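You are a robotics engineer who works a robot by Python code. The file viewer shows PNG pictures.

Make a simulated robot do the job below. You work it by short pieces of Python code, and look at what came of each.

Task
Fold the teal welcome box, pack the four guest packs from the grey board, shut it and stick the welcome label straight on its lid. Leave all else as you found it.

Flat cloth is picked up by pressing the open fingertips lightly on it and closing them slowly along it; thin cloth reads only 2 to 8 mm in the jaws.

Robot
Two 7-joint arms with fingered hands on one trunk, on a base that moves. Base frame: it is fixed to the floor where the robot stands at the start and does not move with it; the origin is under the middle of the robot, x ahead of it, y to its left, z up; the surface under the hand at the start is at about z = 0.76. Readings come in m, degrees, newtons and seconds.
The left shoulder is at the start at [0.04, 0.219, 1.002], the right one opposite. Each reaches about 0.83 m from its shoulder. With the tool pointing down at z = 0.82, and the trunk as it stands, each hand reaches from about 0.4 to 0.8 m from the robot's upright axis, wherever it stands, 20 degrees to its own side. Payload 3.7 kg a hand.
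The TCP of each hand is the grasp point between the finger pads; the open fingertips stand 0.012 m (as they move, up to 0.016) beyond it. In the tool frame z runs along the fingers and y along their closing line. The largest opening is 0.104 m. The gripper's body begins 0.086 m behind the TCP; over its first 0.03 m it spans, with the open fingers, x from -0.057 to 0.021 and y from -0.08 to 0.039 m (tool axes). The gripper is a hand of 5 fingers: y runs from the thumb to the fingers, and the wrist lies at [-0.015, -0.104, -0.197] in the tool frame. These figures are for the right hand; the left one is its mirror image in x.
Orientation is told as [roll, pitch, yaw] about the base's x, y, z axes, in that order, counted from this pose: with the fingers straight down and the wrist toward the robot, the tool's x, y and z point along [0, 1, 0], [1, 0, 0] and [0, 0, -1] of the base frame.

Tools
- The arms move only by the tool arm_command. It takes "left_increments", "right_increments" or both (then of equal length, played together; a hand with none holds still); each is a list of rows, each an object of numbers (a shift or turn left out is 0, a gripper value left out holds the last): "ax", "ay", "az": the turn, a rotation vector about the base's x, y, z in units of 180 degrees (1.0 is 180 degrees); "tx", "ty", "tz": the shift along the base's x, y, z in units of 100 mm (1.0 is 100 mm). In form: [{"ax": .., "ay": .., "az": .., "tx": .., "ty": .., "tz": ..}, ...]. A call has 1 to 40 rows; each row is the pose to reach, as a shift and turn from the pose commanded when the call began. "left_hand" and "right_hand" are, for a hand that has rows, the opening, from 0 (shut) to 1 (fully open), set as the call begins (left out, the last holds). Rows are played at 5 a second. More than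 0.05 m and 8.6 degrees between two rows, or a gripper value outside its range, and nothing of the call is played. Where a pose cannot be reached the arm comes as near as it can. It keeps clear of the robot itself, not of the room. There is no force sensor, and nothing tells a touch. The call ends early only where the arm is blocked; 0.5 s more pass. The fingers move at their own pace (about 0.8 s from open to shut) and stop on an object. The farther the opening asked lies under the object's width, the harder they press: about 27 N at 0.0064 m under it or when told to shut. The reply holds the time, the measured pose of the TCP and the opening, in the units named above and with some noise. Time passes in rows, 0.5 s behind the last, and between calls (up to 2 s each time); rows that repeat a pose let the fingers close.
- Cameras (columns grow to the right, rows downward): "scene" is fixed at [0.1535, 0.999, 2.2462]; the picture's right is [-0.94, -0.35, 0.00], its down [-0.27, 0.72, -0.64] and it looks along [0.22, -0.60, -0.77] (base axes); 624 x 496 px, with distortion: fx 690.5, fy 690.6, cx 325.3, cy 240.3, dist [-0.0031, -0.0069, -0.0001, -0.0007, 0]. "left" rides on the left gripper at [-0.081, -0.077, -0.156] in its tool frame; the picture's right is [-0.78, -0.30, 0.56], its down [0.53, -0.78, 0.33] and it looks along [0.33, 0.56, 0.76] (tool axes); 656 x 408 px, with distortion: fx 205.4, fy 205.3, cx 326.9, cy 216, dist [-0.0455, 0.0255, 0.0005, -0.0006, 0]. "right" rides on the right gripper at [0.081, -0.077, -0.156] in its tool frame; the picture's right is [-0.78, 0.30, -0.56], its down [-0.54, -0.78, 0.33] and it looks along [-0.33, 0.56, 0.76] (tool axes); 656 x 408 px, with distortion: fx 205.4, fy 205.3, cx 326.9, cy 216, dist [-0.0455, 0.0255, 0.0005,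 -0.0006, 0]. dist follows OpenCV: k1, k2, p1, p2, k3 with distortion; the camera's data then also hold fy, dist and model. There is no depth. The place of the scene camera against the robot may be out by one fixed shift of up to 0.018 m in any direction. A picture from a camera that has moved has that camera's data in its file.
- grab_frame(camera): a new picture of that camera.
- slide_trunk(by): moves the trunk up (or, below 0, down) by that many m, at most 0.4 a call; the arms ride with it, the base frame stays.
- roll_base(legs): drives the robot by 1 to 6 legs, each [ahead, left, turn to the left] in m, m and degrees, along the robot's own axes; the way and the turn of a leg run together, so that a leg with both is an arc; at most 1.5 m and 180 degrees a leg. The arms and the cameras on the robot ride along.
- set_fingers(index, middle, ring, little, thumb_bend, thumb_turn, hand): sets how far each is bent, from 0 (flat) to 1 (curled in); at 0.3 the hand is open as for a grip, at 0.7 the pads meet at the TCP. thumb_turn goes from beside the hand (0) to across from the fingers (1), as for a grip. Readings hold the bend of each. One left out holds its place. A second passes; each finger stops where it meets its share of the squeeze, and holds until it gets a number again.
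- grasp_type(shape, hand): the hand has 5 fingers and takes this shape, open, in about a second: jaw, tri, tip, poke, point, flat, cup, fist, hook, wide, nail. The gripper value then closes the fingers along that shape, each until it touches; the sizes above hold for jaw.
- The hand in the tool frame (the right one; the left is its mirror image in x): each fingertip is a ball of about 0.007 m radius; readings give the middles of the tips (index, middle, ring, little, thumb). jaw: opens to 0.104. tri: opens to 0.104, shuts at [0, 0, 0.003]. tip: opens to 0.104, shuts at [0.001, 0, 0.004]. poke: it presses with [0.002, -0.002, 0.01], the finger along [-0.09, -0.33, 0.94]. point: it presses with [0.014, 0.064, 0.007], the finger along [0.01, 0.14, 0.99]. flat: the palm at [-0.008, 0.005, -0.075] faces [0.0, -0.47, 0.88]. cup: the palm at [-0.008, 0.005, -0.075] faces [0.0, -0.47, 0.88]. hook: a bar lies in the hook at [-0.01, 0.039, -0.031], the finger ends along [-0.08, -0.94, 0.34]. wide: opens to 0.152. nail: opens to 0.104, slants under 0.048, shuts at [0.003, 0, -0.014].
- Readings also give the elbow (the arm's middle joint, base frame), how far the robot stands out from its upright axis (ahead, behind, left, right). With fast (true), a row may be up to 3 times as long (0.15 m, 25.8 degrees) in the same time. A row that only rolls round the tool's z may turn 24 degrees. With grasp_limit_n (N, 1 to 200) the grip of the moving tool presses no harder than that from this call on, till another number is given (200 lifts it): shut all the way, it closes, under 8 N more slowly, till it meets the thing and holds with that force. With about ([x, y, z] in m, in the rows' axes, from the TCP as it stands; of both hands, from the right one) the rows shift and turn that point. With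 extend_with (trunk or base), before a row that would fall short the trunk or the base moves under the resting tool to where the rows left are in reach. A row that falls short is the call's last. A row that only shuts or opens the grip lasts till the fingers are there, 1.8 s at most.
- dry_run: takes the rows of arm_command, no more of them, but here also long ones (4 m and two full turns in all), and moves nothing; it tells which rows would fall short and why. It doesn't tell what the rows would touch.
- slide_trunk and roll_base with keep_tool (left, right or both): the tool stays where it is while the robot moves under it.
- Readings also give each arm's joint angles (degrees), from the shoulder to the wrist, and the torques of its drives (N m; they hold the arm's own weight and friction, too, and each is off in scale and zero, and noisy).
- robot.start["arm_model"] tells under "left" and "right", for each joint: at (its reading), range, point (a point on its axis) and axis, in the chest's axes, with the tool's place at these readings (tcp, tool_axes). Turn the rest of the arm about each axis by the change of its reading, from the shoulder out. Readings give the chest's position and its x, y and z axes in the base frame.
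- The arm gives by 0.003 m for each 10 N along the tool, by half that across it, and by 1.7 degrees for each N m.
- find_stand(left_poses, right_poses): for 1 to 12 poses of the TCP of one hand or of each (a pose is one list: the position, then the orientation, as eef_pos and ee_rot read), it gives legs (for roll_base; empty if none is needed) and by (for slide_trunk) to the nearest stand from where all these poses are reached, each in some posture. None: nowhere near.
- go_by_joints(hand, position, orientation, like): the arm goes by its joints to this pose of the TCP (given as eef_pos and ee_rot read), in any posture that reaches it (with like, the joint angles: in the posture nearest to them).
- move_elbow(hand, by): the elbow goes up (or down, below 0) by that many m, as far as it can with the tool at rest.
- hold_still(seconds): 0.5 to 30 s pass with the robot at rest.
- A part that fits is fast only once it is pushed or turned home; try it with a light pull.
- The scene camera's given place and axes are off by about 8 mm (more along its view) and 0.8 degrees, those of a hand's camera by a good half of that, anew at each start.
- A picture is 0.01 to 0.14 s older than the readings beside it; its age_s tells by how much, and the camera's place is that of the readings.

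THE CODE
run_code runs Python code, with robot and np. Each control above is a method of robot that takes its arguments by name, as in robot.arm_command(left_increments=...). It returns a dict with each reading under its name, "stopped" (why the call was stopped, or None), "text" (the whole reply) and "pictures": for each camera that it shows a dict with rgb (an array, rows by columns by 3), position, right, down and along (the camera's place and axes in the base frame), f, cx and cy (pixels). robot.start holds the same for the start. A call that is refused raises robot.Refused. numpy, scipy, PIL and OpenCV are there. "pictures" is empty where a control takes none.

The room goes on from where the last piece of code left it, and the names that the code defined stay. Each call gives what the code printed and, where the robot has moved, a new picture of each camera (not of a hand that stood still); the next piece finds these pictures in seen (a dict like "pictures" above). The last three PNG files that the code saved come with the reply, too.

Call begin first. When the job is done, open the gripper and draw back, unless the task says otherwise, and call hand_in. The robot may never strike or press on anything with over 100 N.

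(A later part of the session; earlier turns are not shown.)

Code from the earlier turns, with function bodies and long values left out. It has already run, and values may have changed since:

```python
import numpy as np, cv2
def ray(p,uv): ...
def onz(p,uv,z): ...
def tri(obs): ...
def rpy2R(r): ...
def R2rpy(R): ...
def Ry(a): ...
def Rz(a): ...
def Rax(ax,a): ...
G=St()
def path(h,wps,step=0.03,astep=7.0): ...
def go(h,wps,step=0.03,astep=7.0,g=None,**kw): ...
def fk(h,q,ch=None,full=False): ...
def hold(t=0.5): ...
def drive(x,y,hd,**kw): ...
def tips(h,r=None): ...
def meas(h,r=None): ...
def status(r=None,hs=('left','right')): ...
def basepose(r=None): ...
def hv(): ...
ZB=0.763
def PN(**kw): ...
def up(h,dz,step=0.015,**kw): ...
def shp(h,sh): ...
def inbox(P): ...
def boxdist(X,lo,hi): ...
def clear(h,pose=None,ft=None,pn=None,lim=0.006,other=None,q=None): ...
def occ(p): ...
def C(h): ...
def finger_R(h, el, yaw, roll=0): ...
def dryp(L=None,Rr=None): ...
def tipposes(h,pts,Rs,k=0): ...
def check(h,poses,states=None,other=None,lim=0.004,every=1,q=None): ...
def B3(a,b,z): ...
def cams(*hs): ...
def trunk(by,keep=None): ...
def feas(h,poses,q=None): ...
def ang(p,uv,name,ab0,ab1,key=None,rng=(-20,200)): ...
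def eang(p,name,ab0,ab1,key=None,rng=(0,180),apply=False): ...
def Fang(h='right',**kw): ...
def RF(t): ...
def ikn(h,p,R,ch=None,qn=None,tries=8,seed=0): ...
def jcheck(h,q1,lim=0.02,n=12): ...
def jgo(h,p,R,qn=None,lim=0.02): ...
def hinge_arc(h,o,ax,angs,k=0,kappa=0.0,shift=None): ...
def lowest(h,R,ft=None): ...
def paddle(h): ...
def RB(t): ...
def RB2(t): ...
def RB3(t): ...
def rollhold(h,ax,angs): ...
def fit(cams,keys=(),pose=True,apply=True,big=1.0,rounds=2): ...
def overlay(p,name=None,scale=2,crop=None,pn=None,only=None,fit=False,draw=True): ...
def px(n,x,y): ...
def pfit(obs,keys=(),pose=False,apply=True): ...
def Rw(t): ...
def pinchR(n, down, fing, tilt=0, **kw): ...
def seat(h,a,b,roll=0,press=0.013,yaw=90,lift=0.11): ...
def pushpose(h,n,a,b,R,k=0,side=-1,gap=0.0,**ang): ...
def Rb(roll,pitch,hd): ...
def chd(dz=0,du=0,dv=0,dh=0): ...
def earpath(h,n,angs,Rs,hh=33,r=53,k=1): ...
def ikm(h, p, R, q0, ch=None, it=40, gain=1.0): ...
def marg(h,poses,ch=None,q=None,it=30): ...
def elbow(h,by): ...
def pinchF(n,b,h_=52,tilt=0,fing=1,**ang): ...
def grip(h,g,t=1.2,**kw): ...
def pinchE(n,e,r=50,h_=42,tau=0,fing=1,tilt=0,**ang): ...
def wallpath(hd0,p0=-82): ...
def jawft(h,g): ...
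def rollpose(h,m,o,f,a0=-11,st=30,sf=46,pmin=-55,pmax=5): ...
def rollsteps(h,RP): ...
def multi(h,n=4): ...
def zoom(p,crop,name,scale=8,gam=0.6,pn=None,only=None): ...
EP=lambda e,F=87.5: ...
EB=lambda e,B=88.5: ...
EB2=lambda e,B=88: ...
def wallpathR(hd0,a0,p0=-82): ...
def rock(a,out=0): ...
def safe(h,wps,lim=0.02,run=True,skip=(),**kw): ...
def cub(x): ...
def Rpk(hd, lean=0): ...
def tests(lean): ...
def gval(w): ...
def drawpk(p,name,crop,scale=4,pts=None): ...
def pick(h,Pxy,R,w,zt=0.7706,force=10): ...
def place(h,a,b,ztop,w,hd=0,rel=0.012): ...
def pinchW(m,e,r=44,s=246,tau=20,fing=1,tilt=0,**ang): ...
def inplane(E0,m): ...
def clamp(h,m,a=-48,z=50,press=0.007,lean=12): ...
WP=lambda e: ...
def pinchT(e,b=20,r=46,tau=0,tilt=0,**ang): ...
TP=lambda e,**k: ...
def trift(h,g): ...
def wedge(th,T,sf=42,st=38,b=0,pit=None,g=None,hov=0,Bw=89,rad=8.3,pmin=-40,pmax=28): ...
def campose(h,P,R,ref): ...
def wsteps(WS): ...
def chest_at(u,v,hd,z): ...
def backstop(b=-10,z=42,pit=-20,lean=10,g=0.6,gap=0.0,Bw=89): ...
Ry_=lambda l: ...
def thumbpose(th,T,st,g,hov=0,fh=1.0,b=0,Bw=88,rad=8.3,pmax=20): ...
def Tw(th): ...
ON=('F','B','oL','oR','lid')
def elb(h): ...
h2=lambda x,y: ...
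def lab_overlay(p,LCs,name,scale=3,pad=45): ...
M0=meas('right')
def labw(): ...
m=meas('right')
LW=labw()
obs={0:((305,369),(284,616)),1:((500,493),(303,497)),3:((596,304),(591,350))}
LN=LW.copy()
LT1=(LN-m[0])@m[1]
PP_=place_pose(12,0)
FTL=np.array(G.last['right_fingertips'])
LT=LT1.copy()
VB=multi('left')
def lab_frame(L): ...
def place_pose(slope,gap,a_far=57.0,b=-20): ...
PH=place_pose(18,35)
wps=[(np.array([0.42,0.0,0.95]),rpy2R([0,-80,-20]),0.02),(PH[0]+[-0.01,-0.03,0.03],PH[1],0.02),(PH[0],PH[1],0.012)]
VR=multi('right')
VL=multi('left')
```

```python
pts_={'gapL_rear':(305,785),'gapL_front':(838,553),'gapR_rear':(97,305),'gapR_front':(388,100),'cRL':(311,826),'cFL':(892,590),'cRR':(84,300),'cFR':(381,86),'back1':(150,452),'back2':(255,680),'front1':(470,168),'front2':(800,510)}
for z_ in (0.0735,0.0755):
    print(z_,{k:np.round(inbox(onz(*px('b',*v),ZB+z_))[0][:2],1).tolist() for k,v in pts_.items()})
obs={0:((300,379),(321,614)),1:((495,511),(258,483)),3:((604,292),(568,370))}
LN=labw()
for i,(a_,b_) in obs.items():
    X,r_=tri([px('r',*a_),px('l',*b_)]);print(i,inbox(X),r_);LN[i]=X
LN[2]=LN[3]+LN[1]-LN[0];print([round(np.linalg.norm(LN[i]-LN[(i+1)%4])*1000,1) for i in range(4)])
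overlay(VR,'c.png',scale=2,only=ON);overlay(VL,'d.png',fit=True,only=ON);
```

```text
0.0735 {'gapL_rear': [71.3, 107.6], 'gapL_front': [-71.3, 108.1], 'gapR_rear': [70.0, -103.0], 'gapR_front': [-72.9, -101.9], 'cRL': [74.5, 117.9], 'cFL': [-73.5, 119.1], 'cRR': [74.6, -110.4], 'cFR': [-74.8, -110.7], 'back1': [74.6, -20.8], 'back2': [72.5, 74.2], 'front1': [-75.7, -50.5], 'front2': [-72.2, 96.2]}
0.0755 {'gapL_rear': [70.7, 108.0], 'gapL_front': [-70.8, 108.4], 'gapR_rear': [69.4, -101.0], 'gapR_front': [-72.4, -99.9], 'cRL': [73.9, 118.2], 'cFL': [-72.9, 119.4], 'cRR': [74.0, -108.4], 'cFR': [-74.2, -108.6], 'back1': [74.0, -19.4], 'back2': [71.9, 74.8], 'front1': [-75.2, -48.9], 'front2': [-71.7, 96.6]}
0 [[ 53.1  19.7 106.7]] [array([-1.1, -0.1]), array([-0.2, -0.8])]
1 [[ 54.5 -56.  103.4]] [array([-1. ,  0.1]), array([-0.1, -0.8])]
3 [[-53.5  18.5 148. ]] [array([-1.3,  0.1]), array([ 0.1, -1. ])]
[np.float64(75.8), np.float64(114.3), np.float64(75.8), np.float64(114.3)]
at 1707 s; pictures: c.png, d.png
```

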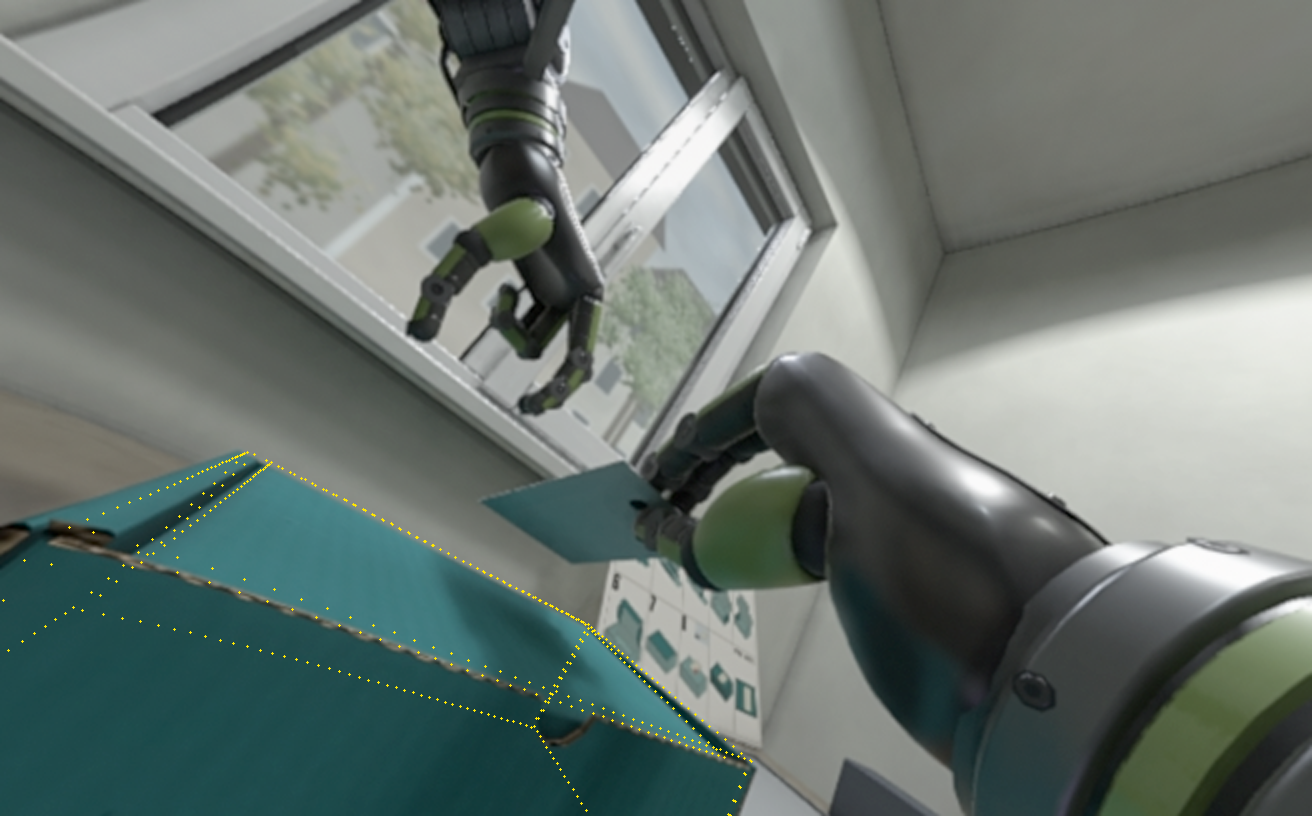

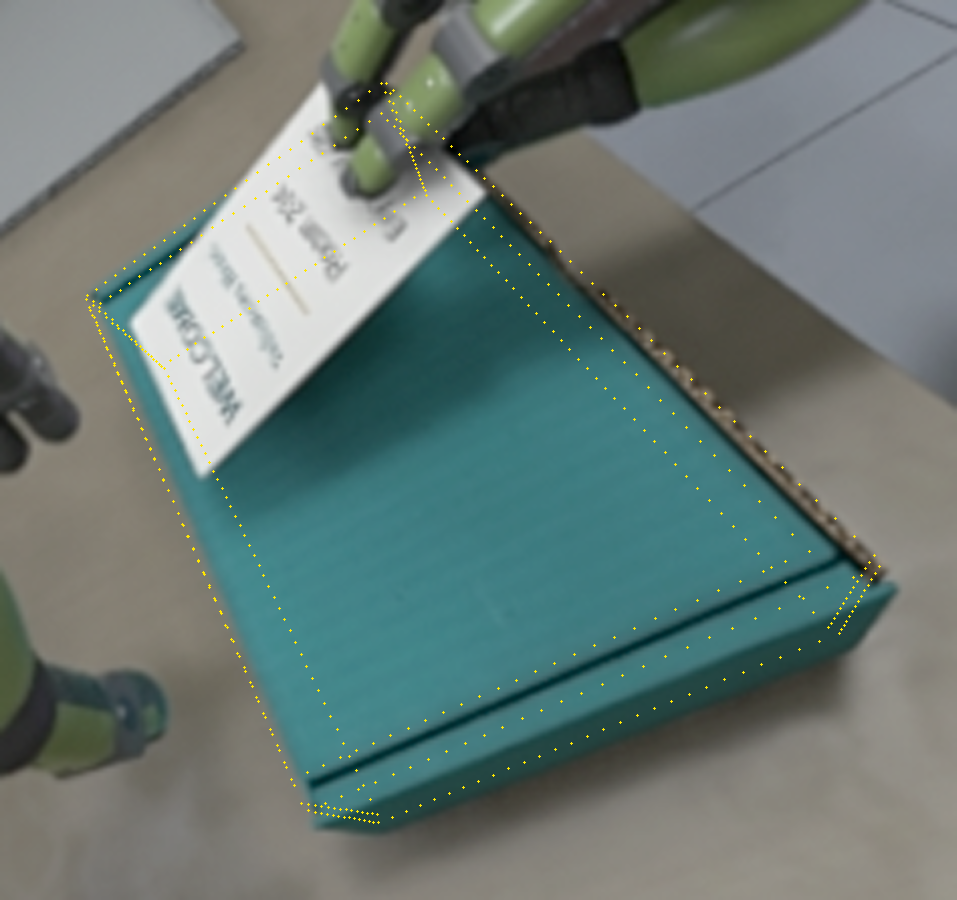

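```python
m=meas('right');LT=(LN-m[0])@m[1]
G.c=G.c+(Rz(G.yaw)@[0,0.0037,0])[:2];G.yaw-=0.2;G.A.update(B=90.5,lid=92,F=89.5)
FTL=np.array(G.last['right_fingertips'])
PH=place_pose(21,6);print(inbox(PH[0]),R2rpy(PH[1]),clear('right',place_pose(21,-1),ft=FTL,lim=0.02))
eR=m[0]-G.cmd['right'][0]
go('right',[(PH[0]-eR*[1,1,0],PH[1])],step=0.006);hold(0.8)
VR=multi('right');VL=multi('left');print(inbox(labw()))
TG=np.array([B3(57.15,-20+38.1,74),B3(57.15,-20-38.1,74),B3(-57.15,-20-38.1,69.5),B3(-57.15,-20+38.1,69.5)])
lab_overlay(VR,labw(),'r.png',pad=40);lab_overlay(VL,labw(),'l.png',pad=30)
```

```text
[[-39.9 -17.7 118.5]] [-21.00493492 -73.41522999   4.92099924] {'F:thumb': 7, 'lid:thumb': 15, 'T:thumb': 15}
right [0.4936 0.2335 0.8817] rpy [-20.9 -73.6   4.9] err [-1.3  1.3  0.2] [ 0.  -0.2  0.1] op 0.0 j [ 26   4 -55 102 -73 -45  72]
[[ 56.8  17.1  81.4]
 [ 58.4 -58.7  80.7]
 [-48.5 -58.9 121.3]
 [-50.1  16.9 122. ]]
at 1709 s; pictures: scene, right, r.png, l.png
```

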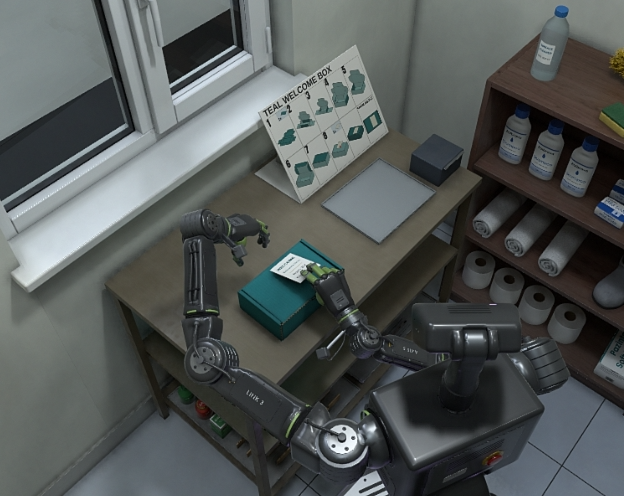

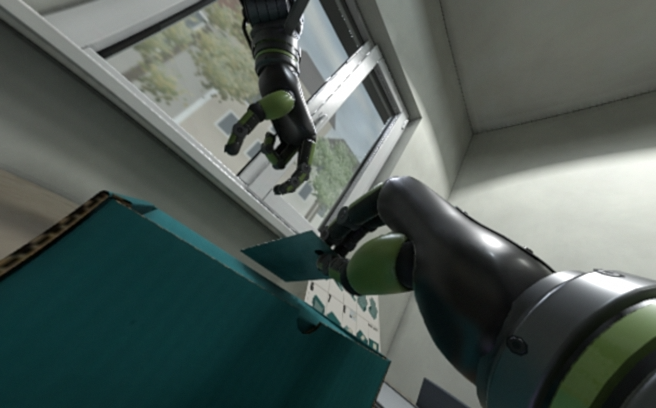

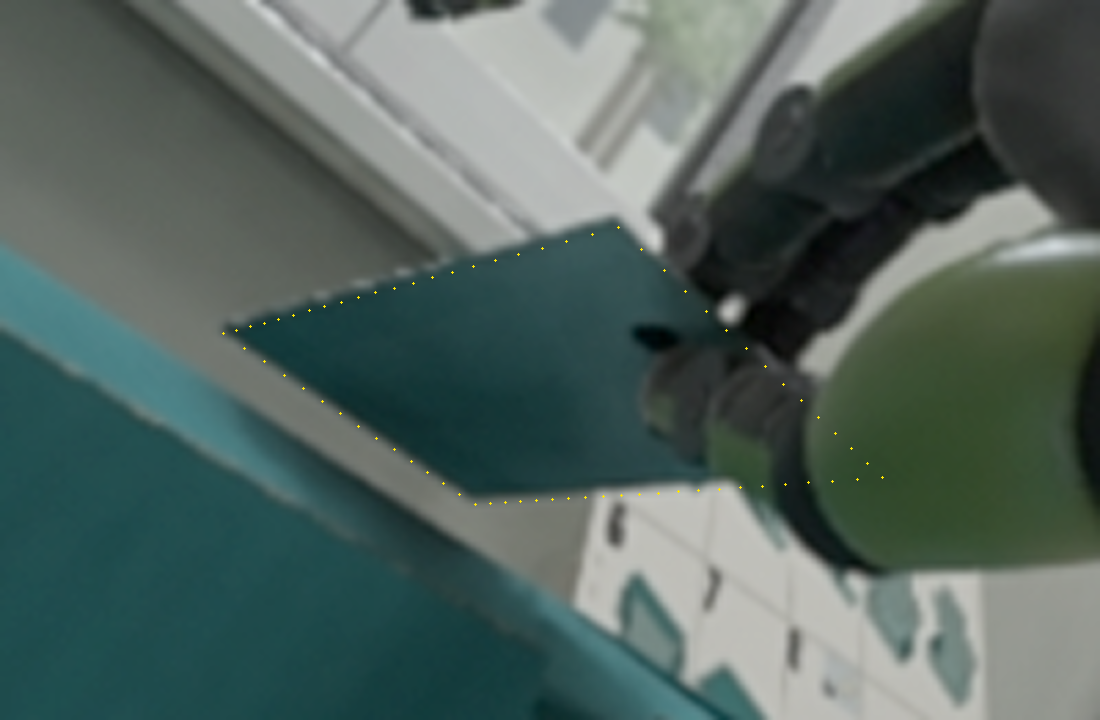

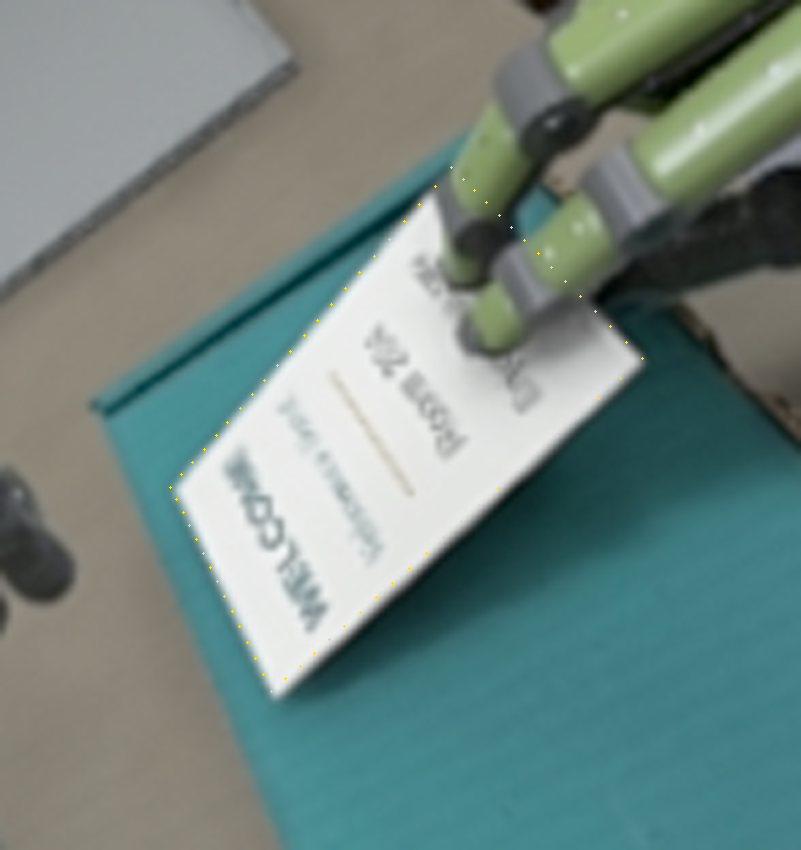

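```python
print(np.round(shp('left','tip')*1000,1));grip('left',0.3,t=1.0);FTT=np.array(G.last['left_fingertips']);print(np.round(FTT*1000,1))
def presspose(a,b,z,ft,hd=-90,lean=0):
    d=ft[0]-ft[4];R=Rb(0,0,hd)
    R=Ry_(lean)@R
    for it in range(3):
        w=R@d;R=Rax(np.cross(w/np.linalg.norm(w),-Rz(G.yaw)[:,1])/max(1e-9,np.linalg.norm(np.cross(w/np.linalg.norm(w),-Rz(G.yaw)[:,1]))),np.degrees(np.arccos(np.clip(w@-Rz(G.yaw)[:,1]/np.linalg.norm(w),-1,1))))@R
    return B3(a,b,z)-R@((ft[0]+ft[4])/2),R
PL0=presspose(49,-20,100,FTT,lean=5);print(inbox(FTT@PL0[1].T+PL0[0]),R2rpy(PL0[1]))
PD=place_pose(21,-1.5)
far=B3(57,-20,74);PD=(far+Rz(-0.4)@(PD[0]-far),Rz(-0.4)@PD[1])
go('right',[(PD[0]-eR*[1,1,0],PD[1])],step=0.003);hold(0.5)
VL=multi('left');lab_overlay(VL,TG,'a.png',pad=30)
safe('left',[(PL0[0]+[0.005,0.01,0.04],PL0[1]),(PL0[0],PL0[1],0.01)],lim=0.015);hold(0.5)
print(inbox(tips('left')))
VR=multi('right');VL=multi('left')
lab_overlay(VR,labw(),'r.png',pad=40);lab_overlay(VL,TG,'l.png',pad=30)
```

```text
[[  0.4  59.2   2.1]
 [  9.5  -4.3 -47.2]
 [ 24.9  -6.9 -55.1]
 [ 37.2  -8.6 -62.3]
 [  0.  -59.7   2.1]]
[[  0.2  22.2   4.2]
 [  9.5  -4.3 -47.2]
 [ 24.9  -6.9 -55.1]
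 [ 36.6  -8.3 -61.3]
 [  0.1 -23.3   2.9]]
[[ 49.  -42.8 100. ]
 [ 62.7 -14.8 149.6]
 [ 78.8 -12.  156.1]
 [ 91.  -10.5 161.2]
 [ 49.    2.8 100. ]] [ -5.00024681  -1.64131879 -91.38491004]
right [0.4939 0.2335 0.8723] rpy [-20.7 -73.4   4.2] err [-1.   0.6 -1.7] [ 0.1  0.  -0. ] op 0.0 j [ 26   3 -55 101 -75 -46  74]
left [0.5811 0.2281 0.8677] rpy [ -5.   -1.6 -91.4] err [-1.4 -1.2  1.1] [ 0. -0. -0.] op 0.0292 j [ 84  22 -64  51  98 -78 -39]
[[ 47.6 -44.1 101.3]
 [ 61.4 -16.1 150.8]
 [ 77.4 -13.3 157.3]
 [ 89.6 -11.8 162.4]
 [ 47.6   1.4 101.2]]
at 1719 s; pictures: scene, right, left, a.png, r.png, l.png
```

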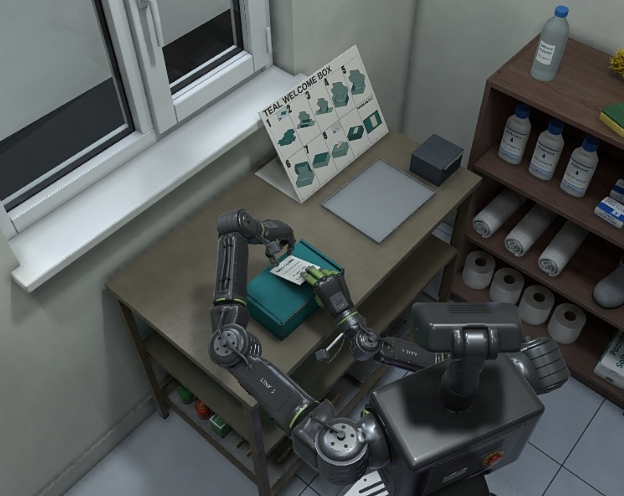

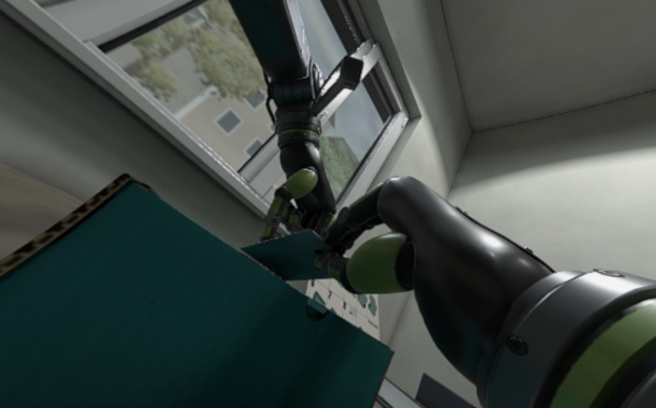

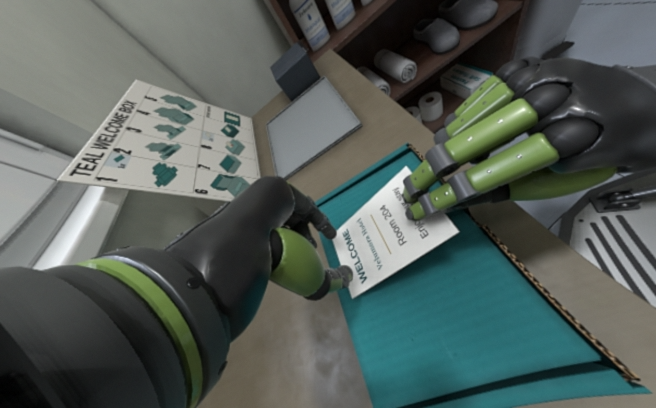

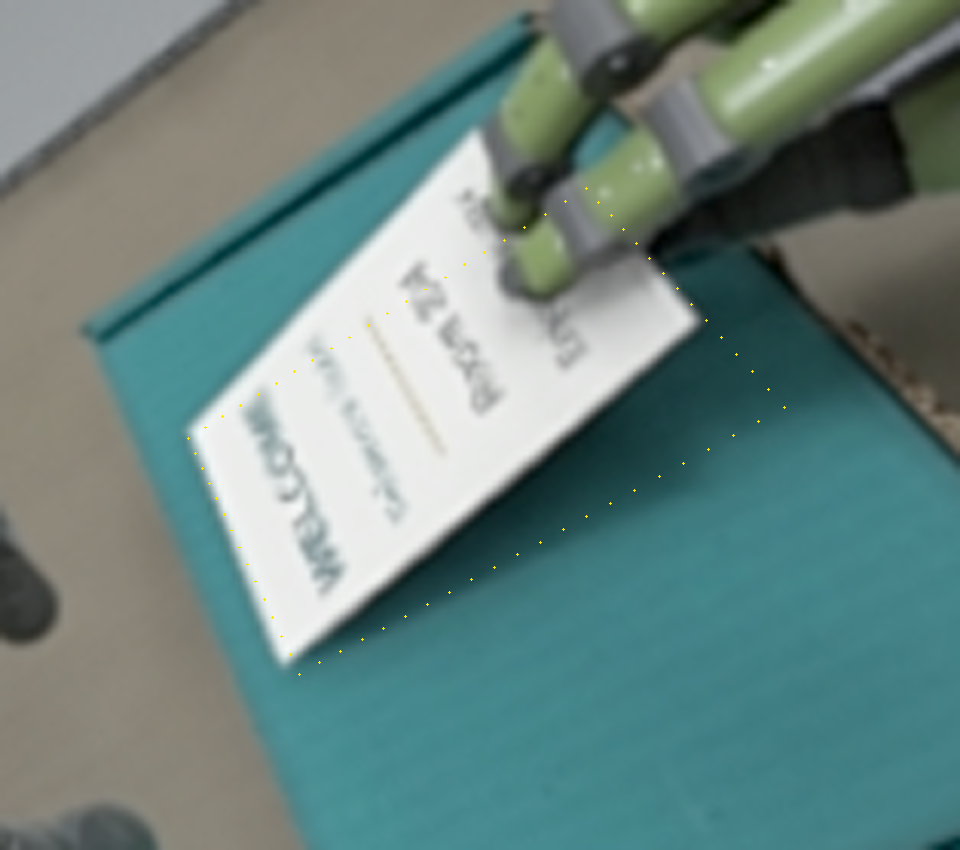

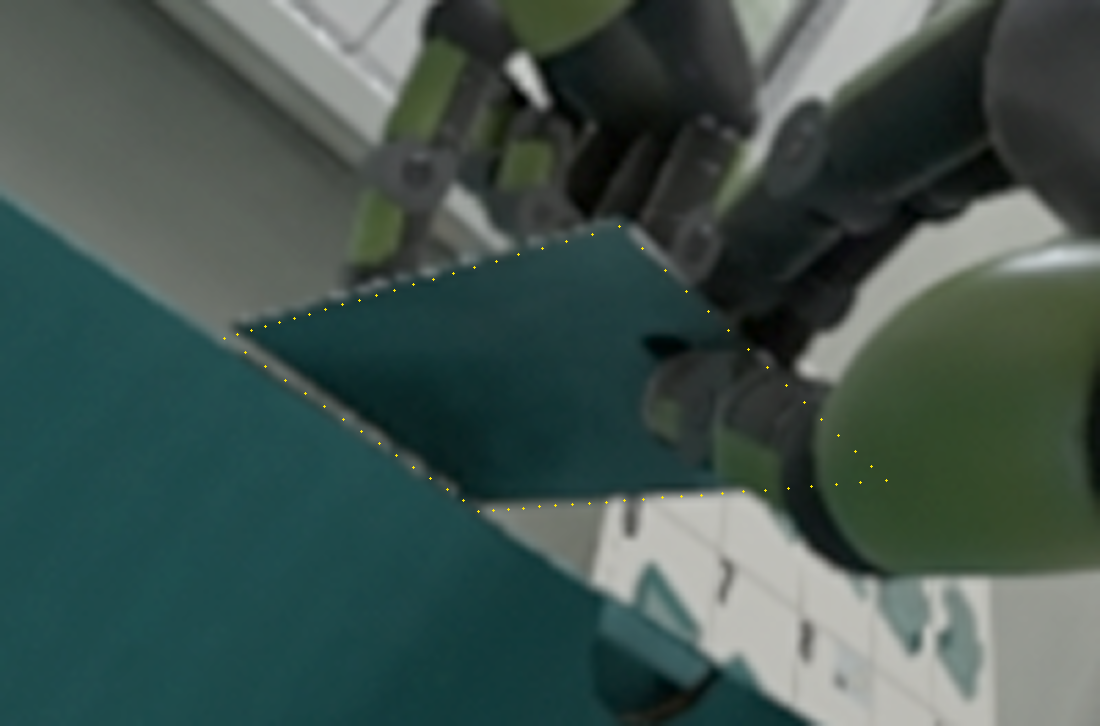

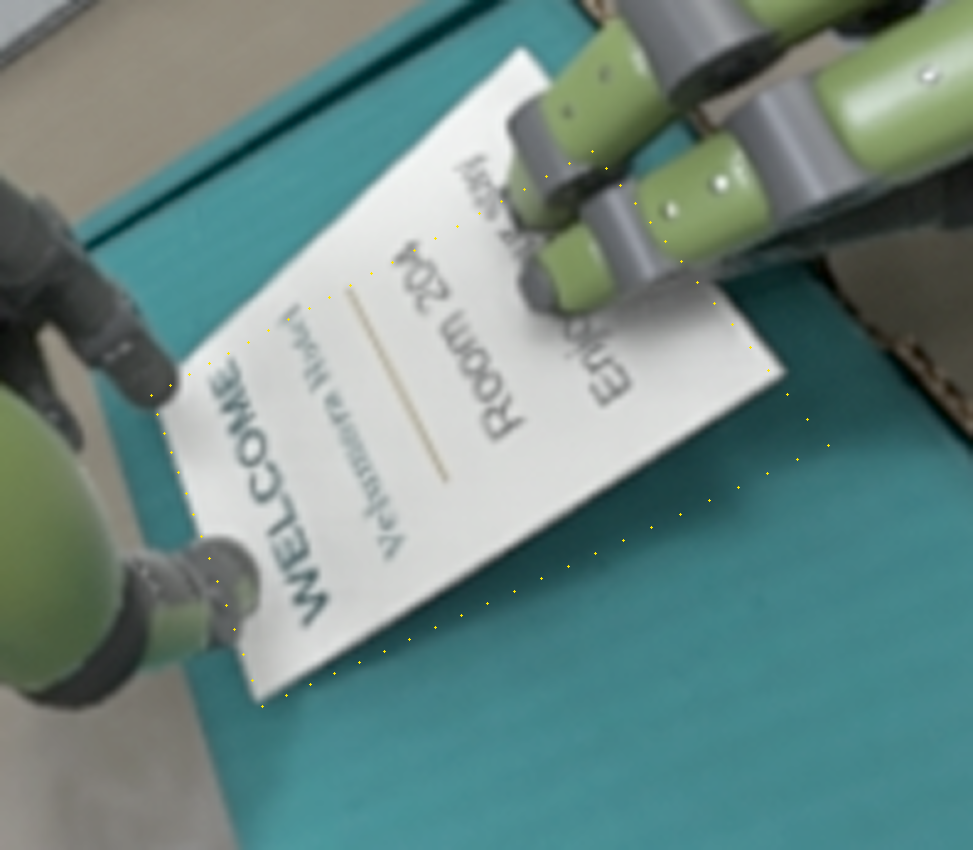

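```python
up('right',-0.002,step=0.002)
p_=G.cmd['left'];go('left',[(p_[0]+[0.0012,0.0008,-0.016],p_[1])],step=0.004)
for k in range(5):
    up('left',-0.0025,step=0.0025);print(inbox(tips('left'))[[0,4]].tolist(),G.last['left_joint torques'][:4])
    if meas('left')[0][2]-G.cmd['left'][0][2]>0.0032:break
hold(1.5)
VR=multi('right');VL=multi('left')
lab_overlay(VR,labw(),'r.png',pad=40);lab_overlay(VL,TG,'l.png',pad=30)
```

```text
right [0.4935 0.2317 0.8714] rpy [-20.8 -73.3   4.3] err [-1.5 -1.1 -0.6] [ 0.   0.1 -0. ] op 0.0 j [ 26   4 -56 101 -75 -46  74]
left [0.5832 0.2287 0.854 ] rpy [ -5.   -1.7 -91.3] err [-0.5 -1.4  3.4] [-0.1  0.   0.1] op 0.0293 j [ 83  23 -65  51  99 -76 -41]
left [0.5835 0.2286 0.8536] rpy [ -4.9  -1.6 -91.4] err [-0.2 -1.6  5.5] [ 0.  -0.1 -0. ] op 0.0311 j [ 83  23 -65  50  99 -76 -41]
[[50.0, -43.5, 87.0], [50.0, 2.0, 87.1]] [15.4, -0.17, 2.26, 2.65]
at 1723 s; pictures: scene, left, r.png, l.png
```

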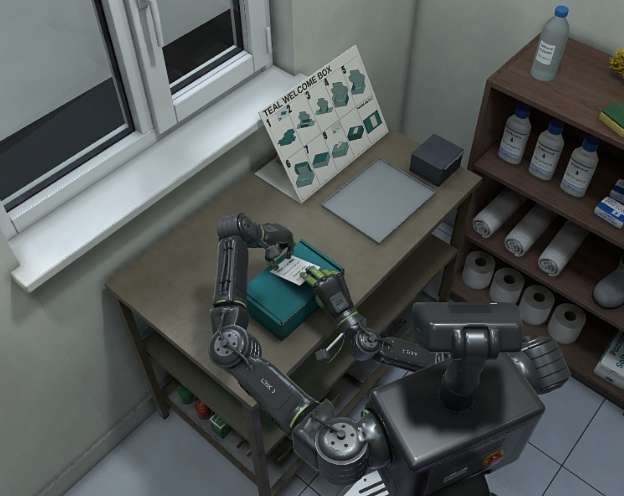

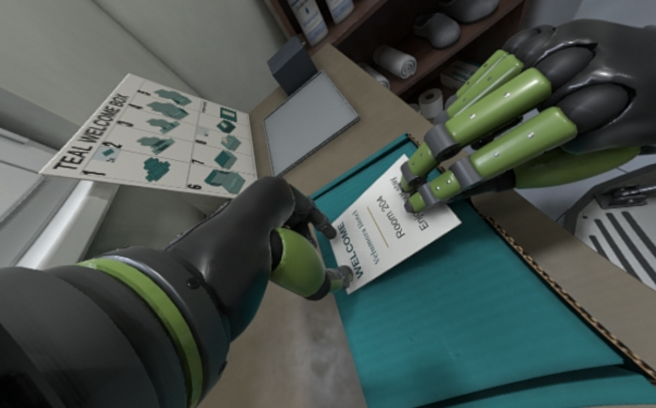

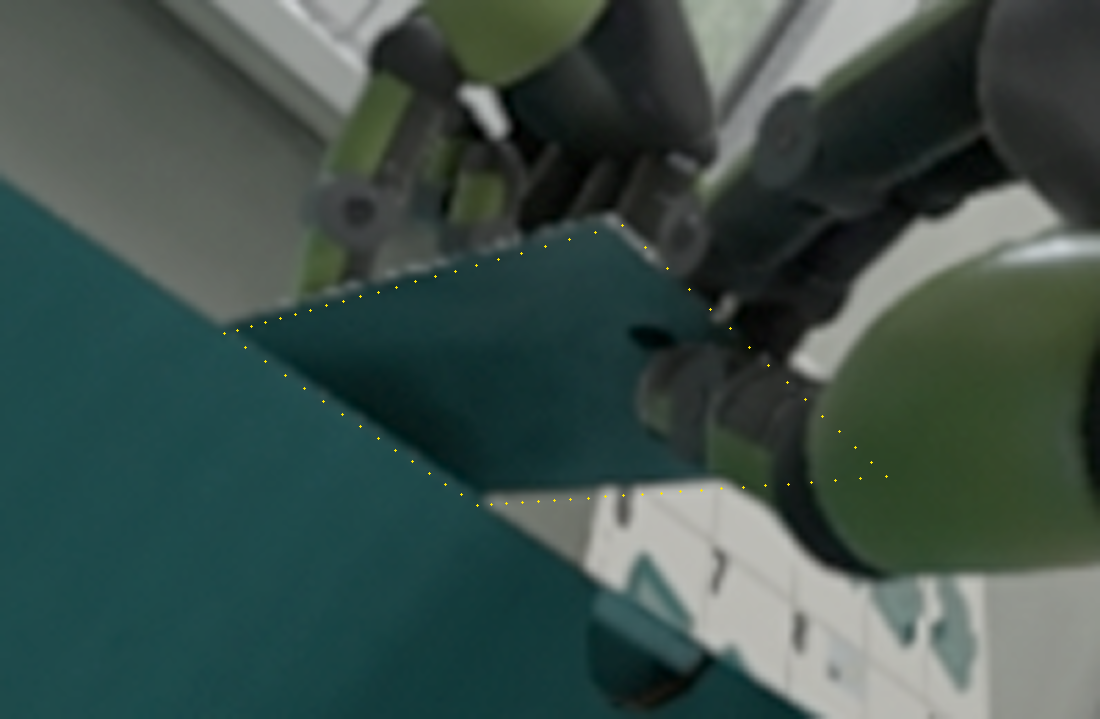

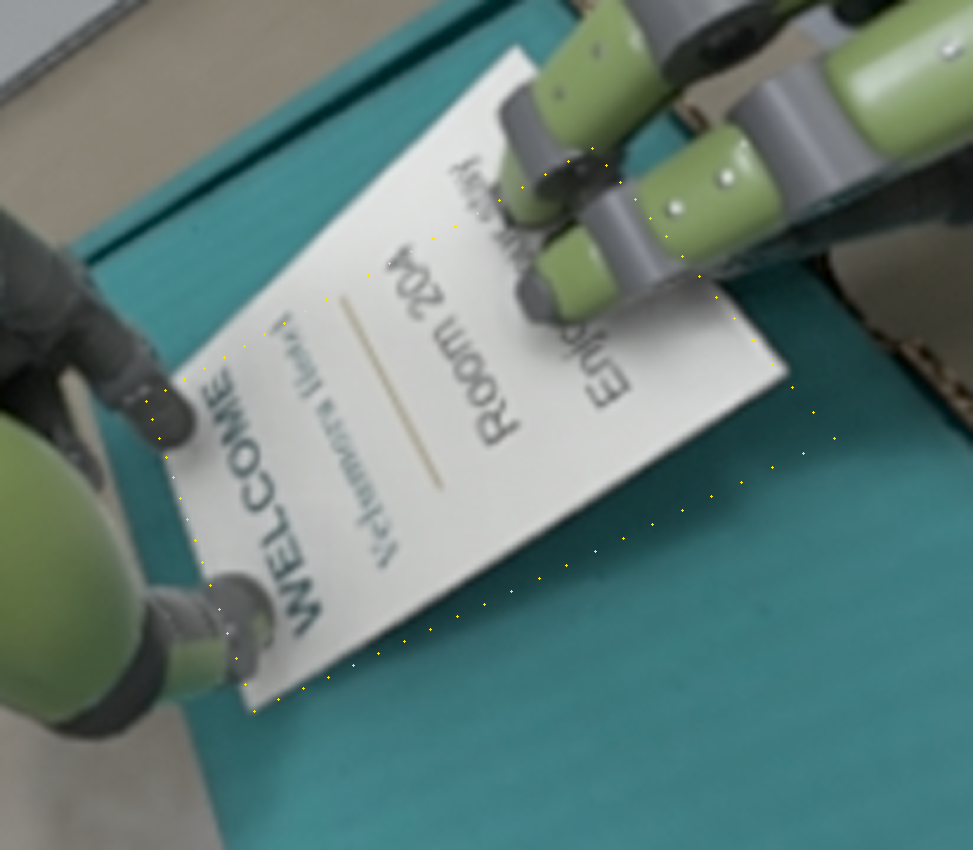

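```python
for dz in (0.005,-0.005,-0.002):
    up('left',dz,step=0.0025);hold(0.8);print(inbox(tips('left'))[[0,4]].tolist(),G.last['left_joint torques'],np.round(np.array(G.last['left_fingertips'])[[0,4]]*1000,1).tolist())
status()
VL=multi('left');lab_overlay(VL,TG,'l.png',pad=30);zoom(multi('scene'),(250,225,340,300),'s.png',scale=10,gam=0.8)
```

```text
left [0.5823 0.2303 0.8542] rpy [ -5.   -1.6 -91.4] err [-1.5  0.1  1.1] [ 0. -0. -0.] op 0.03 j [ 83  23 -65  51  99 -76 -40]
[[48.7, -41.6, 87.5], [48.6, 4.2, 87.6]] [18.28, 0.31, 3.82, 3.2, 0.55, 0.4, 0.12] [[0.2, 22.2, 4.2], [0.0, -23.6, 2.9]]
left [0.5828 0.229  0.8526] rpy [ -4.9  -1.5 -91.3] err [-0.9 -1.2  4.5] [ 0.1 -0.1  0.1] op 0.0316 j [ 83  22 -65  50  99 -76 -41]
[[49.1, -42.6, 86.1], [48.5, 3.4, 85.8]] [15.62, -0.76, 2.4, 2.9, 0.42, 0.47, 0.03] [[0.2, 22.2, 4.2], [-0.5, -23.8, 3.5]]
left [0.584  0.2283 0.8517] rpy [ -4.9  -1.5 -91.4] err [ 0.3 -1.8  5.6] [ 0.1 -0.1 -0. ] op 0.0305 j [ 83  22 -65  50  99 -76 -41]
[[50.7, -43.6, 85.1], [51.3, 1.4, 85.3]] [13.22, -1.05, 1.37, 2.73, 0.39, 0.38, -0.13] [[0.2, 22.2, 4.2], [0.7, -22.8, 2.9]]
left [0.5842 0.2284 0.8518] rpy [ -4.9  -1.4 -91.4] err [ 0.5 -1.7  5.7] [ 0.2 -0.1 -0. ] op 0.0298 j [ 83  22 -65  50  99 -76 -41]
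right [0.4932 0.2317 0.8713] rpy [-21.  -73.3   4.6] err [-1.8 -1.1 -0.7] [-0.   0.1  0.1] op 0.0 j [ 26   4 -56 100 -75 -46  75]
at 1728 s; pictures: scene, l.png, s.png
```

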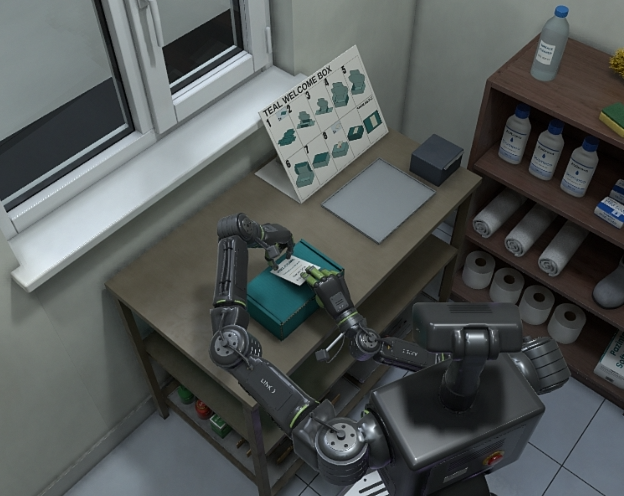

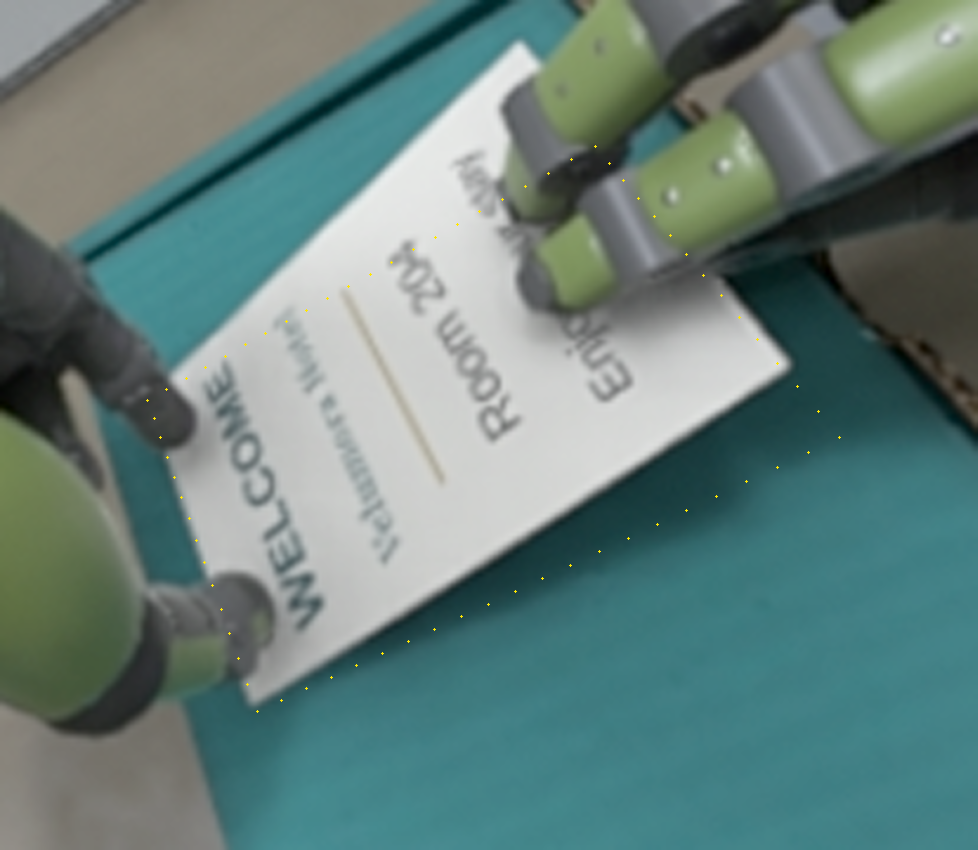

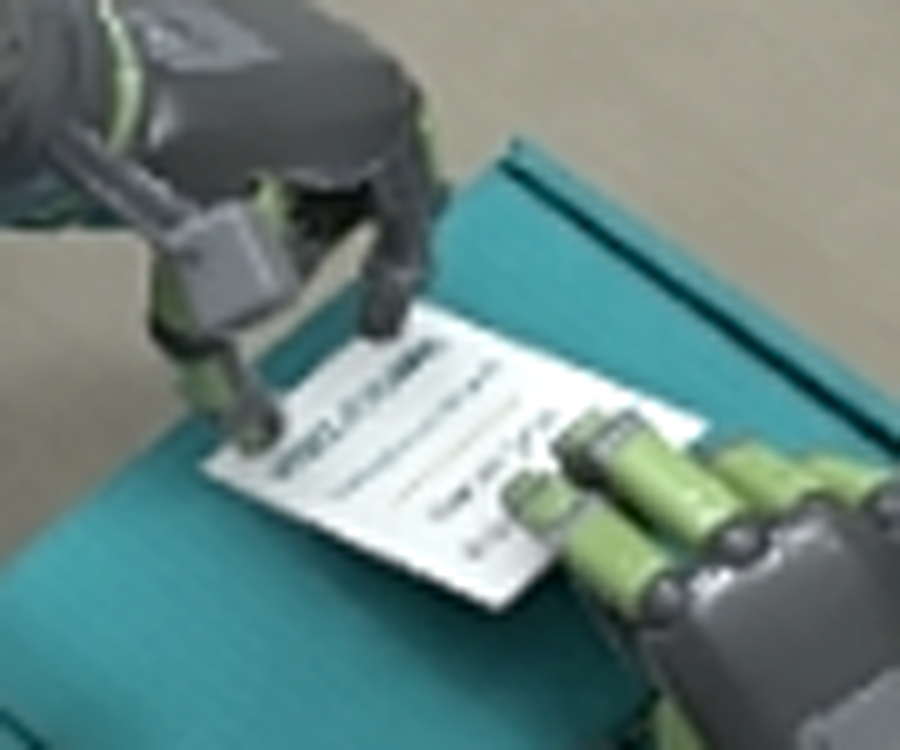

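```python
p_=G.cmd['right'];back=Rz(G.yaw)@np.array([-1,0,0.])
go('right',[(p_[0]+[0,0,0.002],p_[1])],g=0.1);hold(0.8)
VL=multi('left');lab_overlay(VL,TG,'a.png',pad=30)
go('right',[(p_[0]+back*0.035+[0,0,0.001],p_[1])],step=0.003);hold(1.0)
status(hs=['left']);print(inbox(tips('left'))[[0,4]].tolist(),inbox(tips('right'))[[0,1,4]].tolist())
VL=multi('left');lab_overlay(VL,TG,'l.png',pad=30)
```

```text
right [0.4929 0.2334 0.8736] rpy [-20.8 -73.3   4.3] err [-2.1  0.6 -0.4] [ 0.   0.1 -0. ] op 0.0018 j [ 26   4 -56 100 -75 -46  74]
right [0.4576 0.2341 0.874 ] rpy [-20.9 -73.3   4.4] err [-2.4  0.4  1. ] [ 0.   0.1 -0. ] op 0.0097 j [ 22   6 -56 108 -75 -47  71]
left [0.5824 0.2292 0.8476] rpy [ -5.   -1.5 -91.3] err [-1.3 -1.   1.5] [ 0.1 -0.   0.1] op 0.0317 j [ 82  23 -65  50  99 -76 -41]
[[48.9, -42.9, 81.0], [48.8, 3.6, 81.4]] [[-65.5, -11.0, 121.1], [-71.3, -27.1, 121.9], [-76.7, -20.1, 97.5]]
at 1734 s; pictures: scene, right, left, a.png, l.png
```

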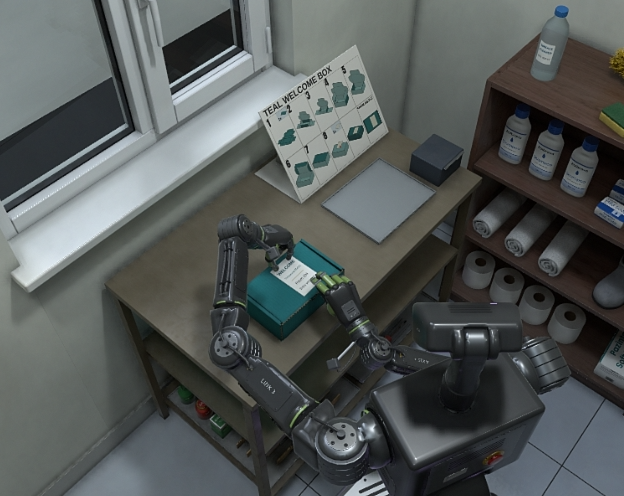

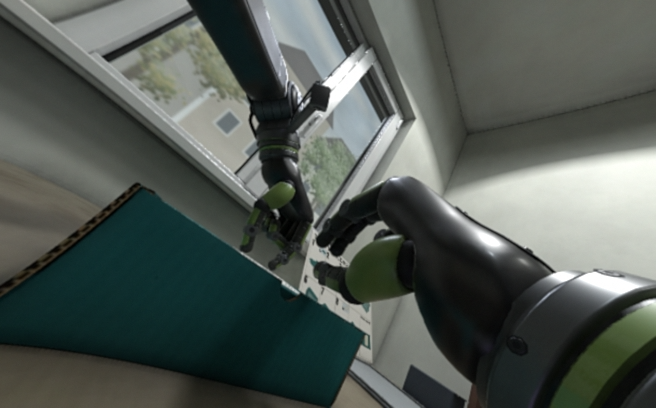

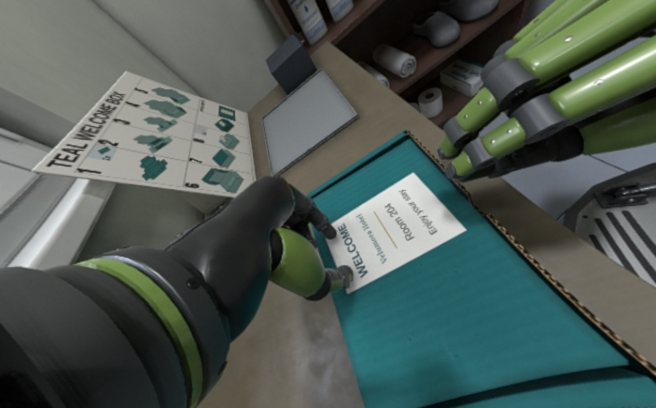

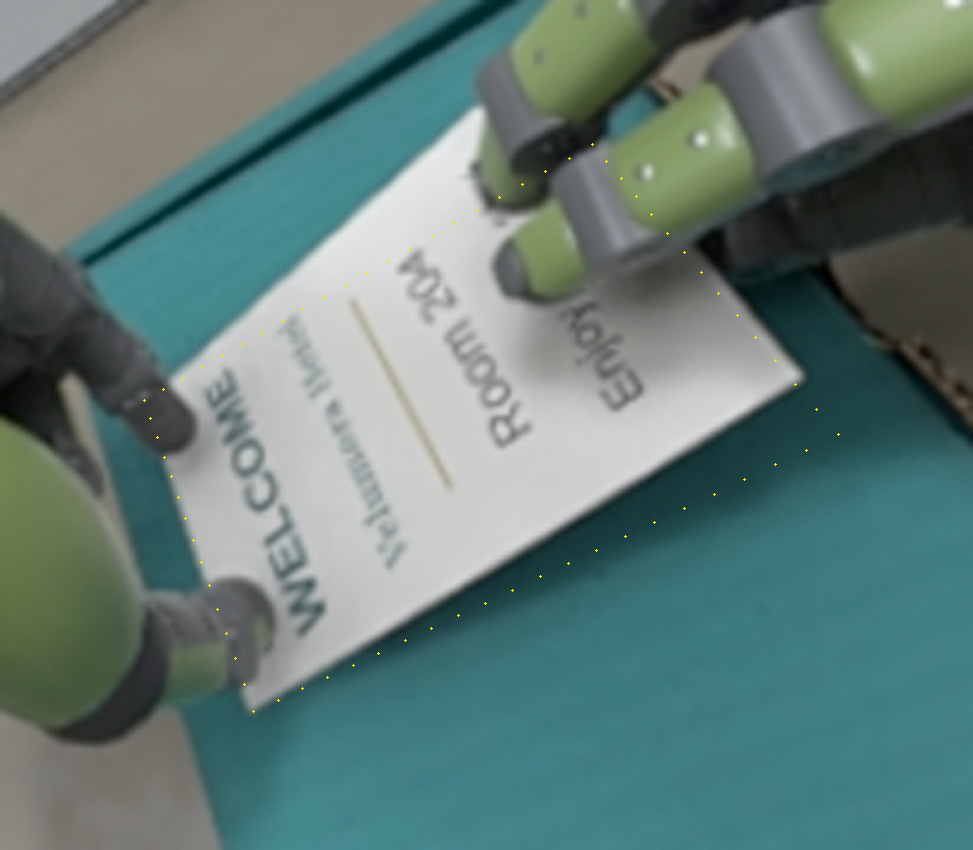

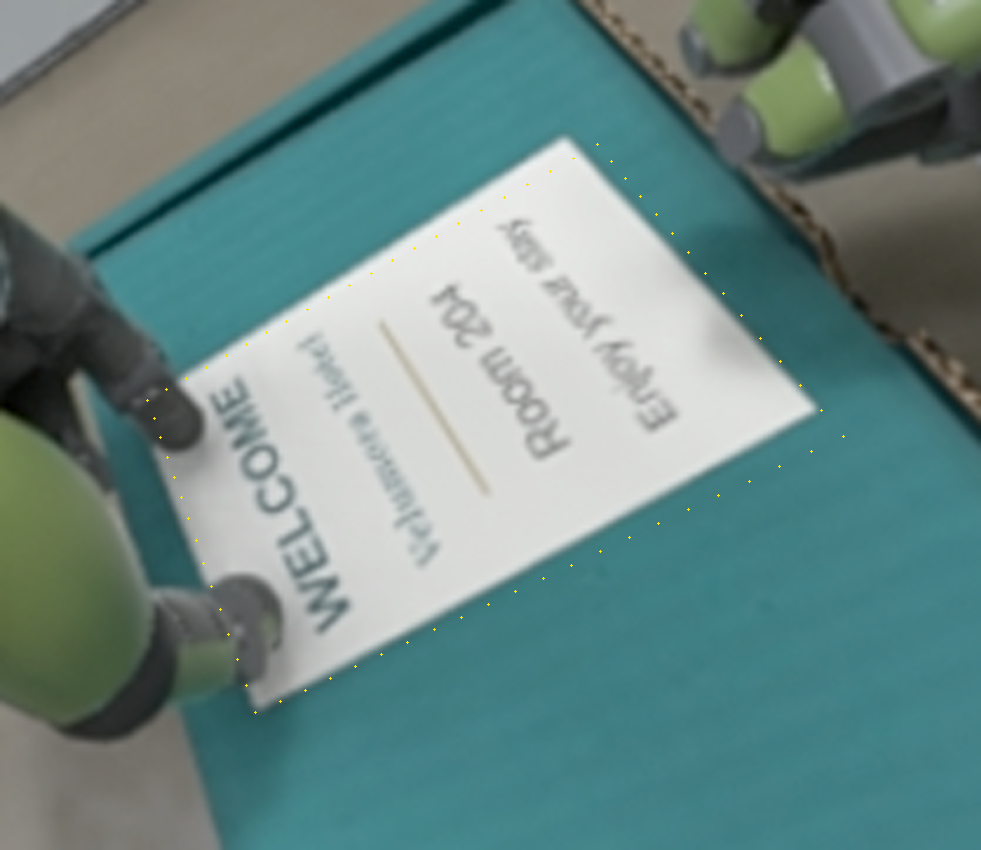

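```python
def onlid(p,uv,off=1.3):
    F_=PN()['lid'][1];n=F_[0][:,2];P0=F_[1]-n*off/1000;d=ray(p,uv)[0];t=((P0-p['position'])@n)/(d@n);return p['position']+d*t
for k,v in dict(NL=(819,409),NR=(565,136),FL=(258,710),Rside=(190,375),gap1=(95,255),gap2=(490,8),F1=(600,25),F2=(870,335),back1=(100,380),back2=(215,820)).items():print(k,inbox(onlid(*px('l',*v)))[0])
p_=G.cmd['right']
safe('right',[(p_[0]+[-0.03,-0.01,0.02],p_[1],0.01),(B3(-110,-150,170),Rb(0,-45,10)),(B3(-20,-170,165),Rb(0,-20,30))],lim=0.015)
VR=multi('right');lab_overlay(VR,TG,'r.png',pad=50)
```

```text
NL [-57.4  12.   68.1]
NR [-53.6 -65.   68.3]
FL [56.8 17.7 73.1]
Rside [ 45.4 -58.8  72.6]
gap1 [  58.1 -108.2   73.1]
gap2 [ -59.2 -109.8   68. ]
F1 [-74.9 -87.2  67.3]
F2 [-71.7   4.4  67.5]
back1 [ 67.5 -70.9  73.5]
back2 [72.1 32.9 73.7]
right [0.5079 0.0837 0.9306] rpy [ -0.3 -19.9  28.9] err [-1.8  2.2  2.6] [-0.3 -0.   0.2] op 0.0097 j [ 81  31 -63  78  89 -55 -13]
at 1738 s; pictures: scene, right, r.png
```

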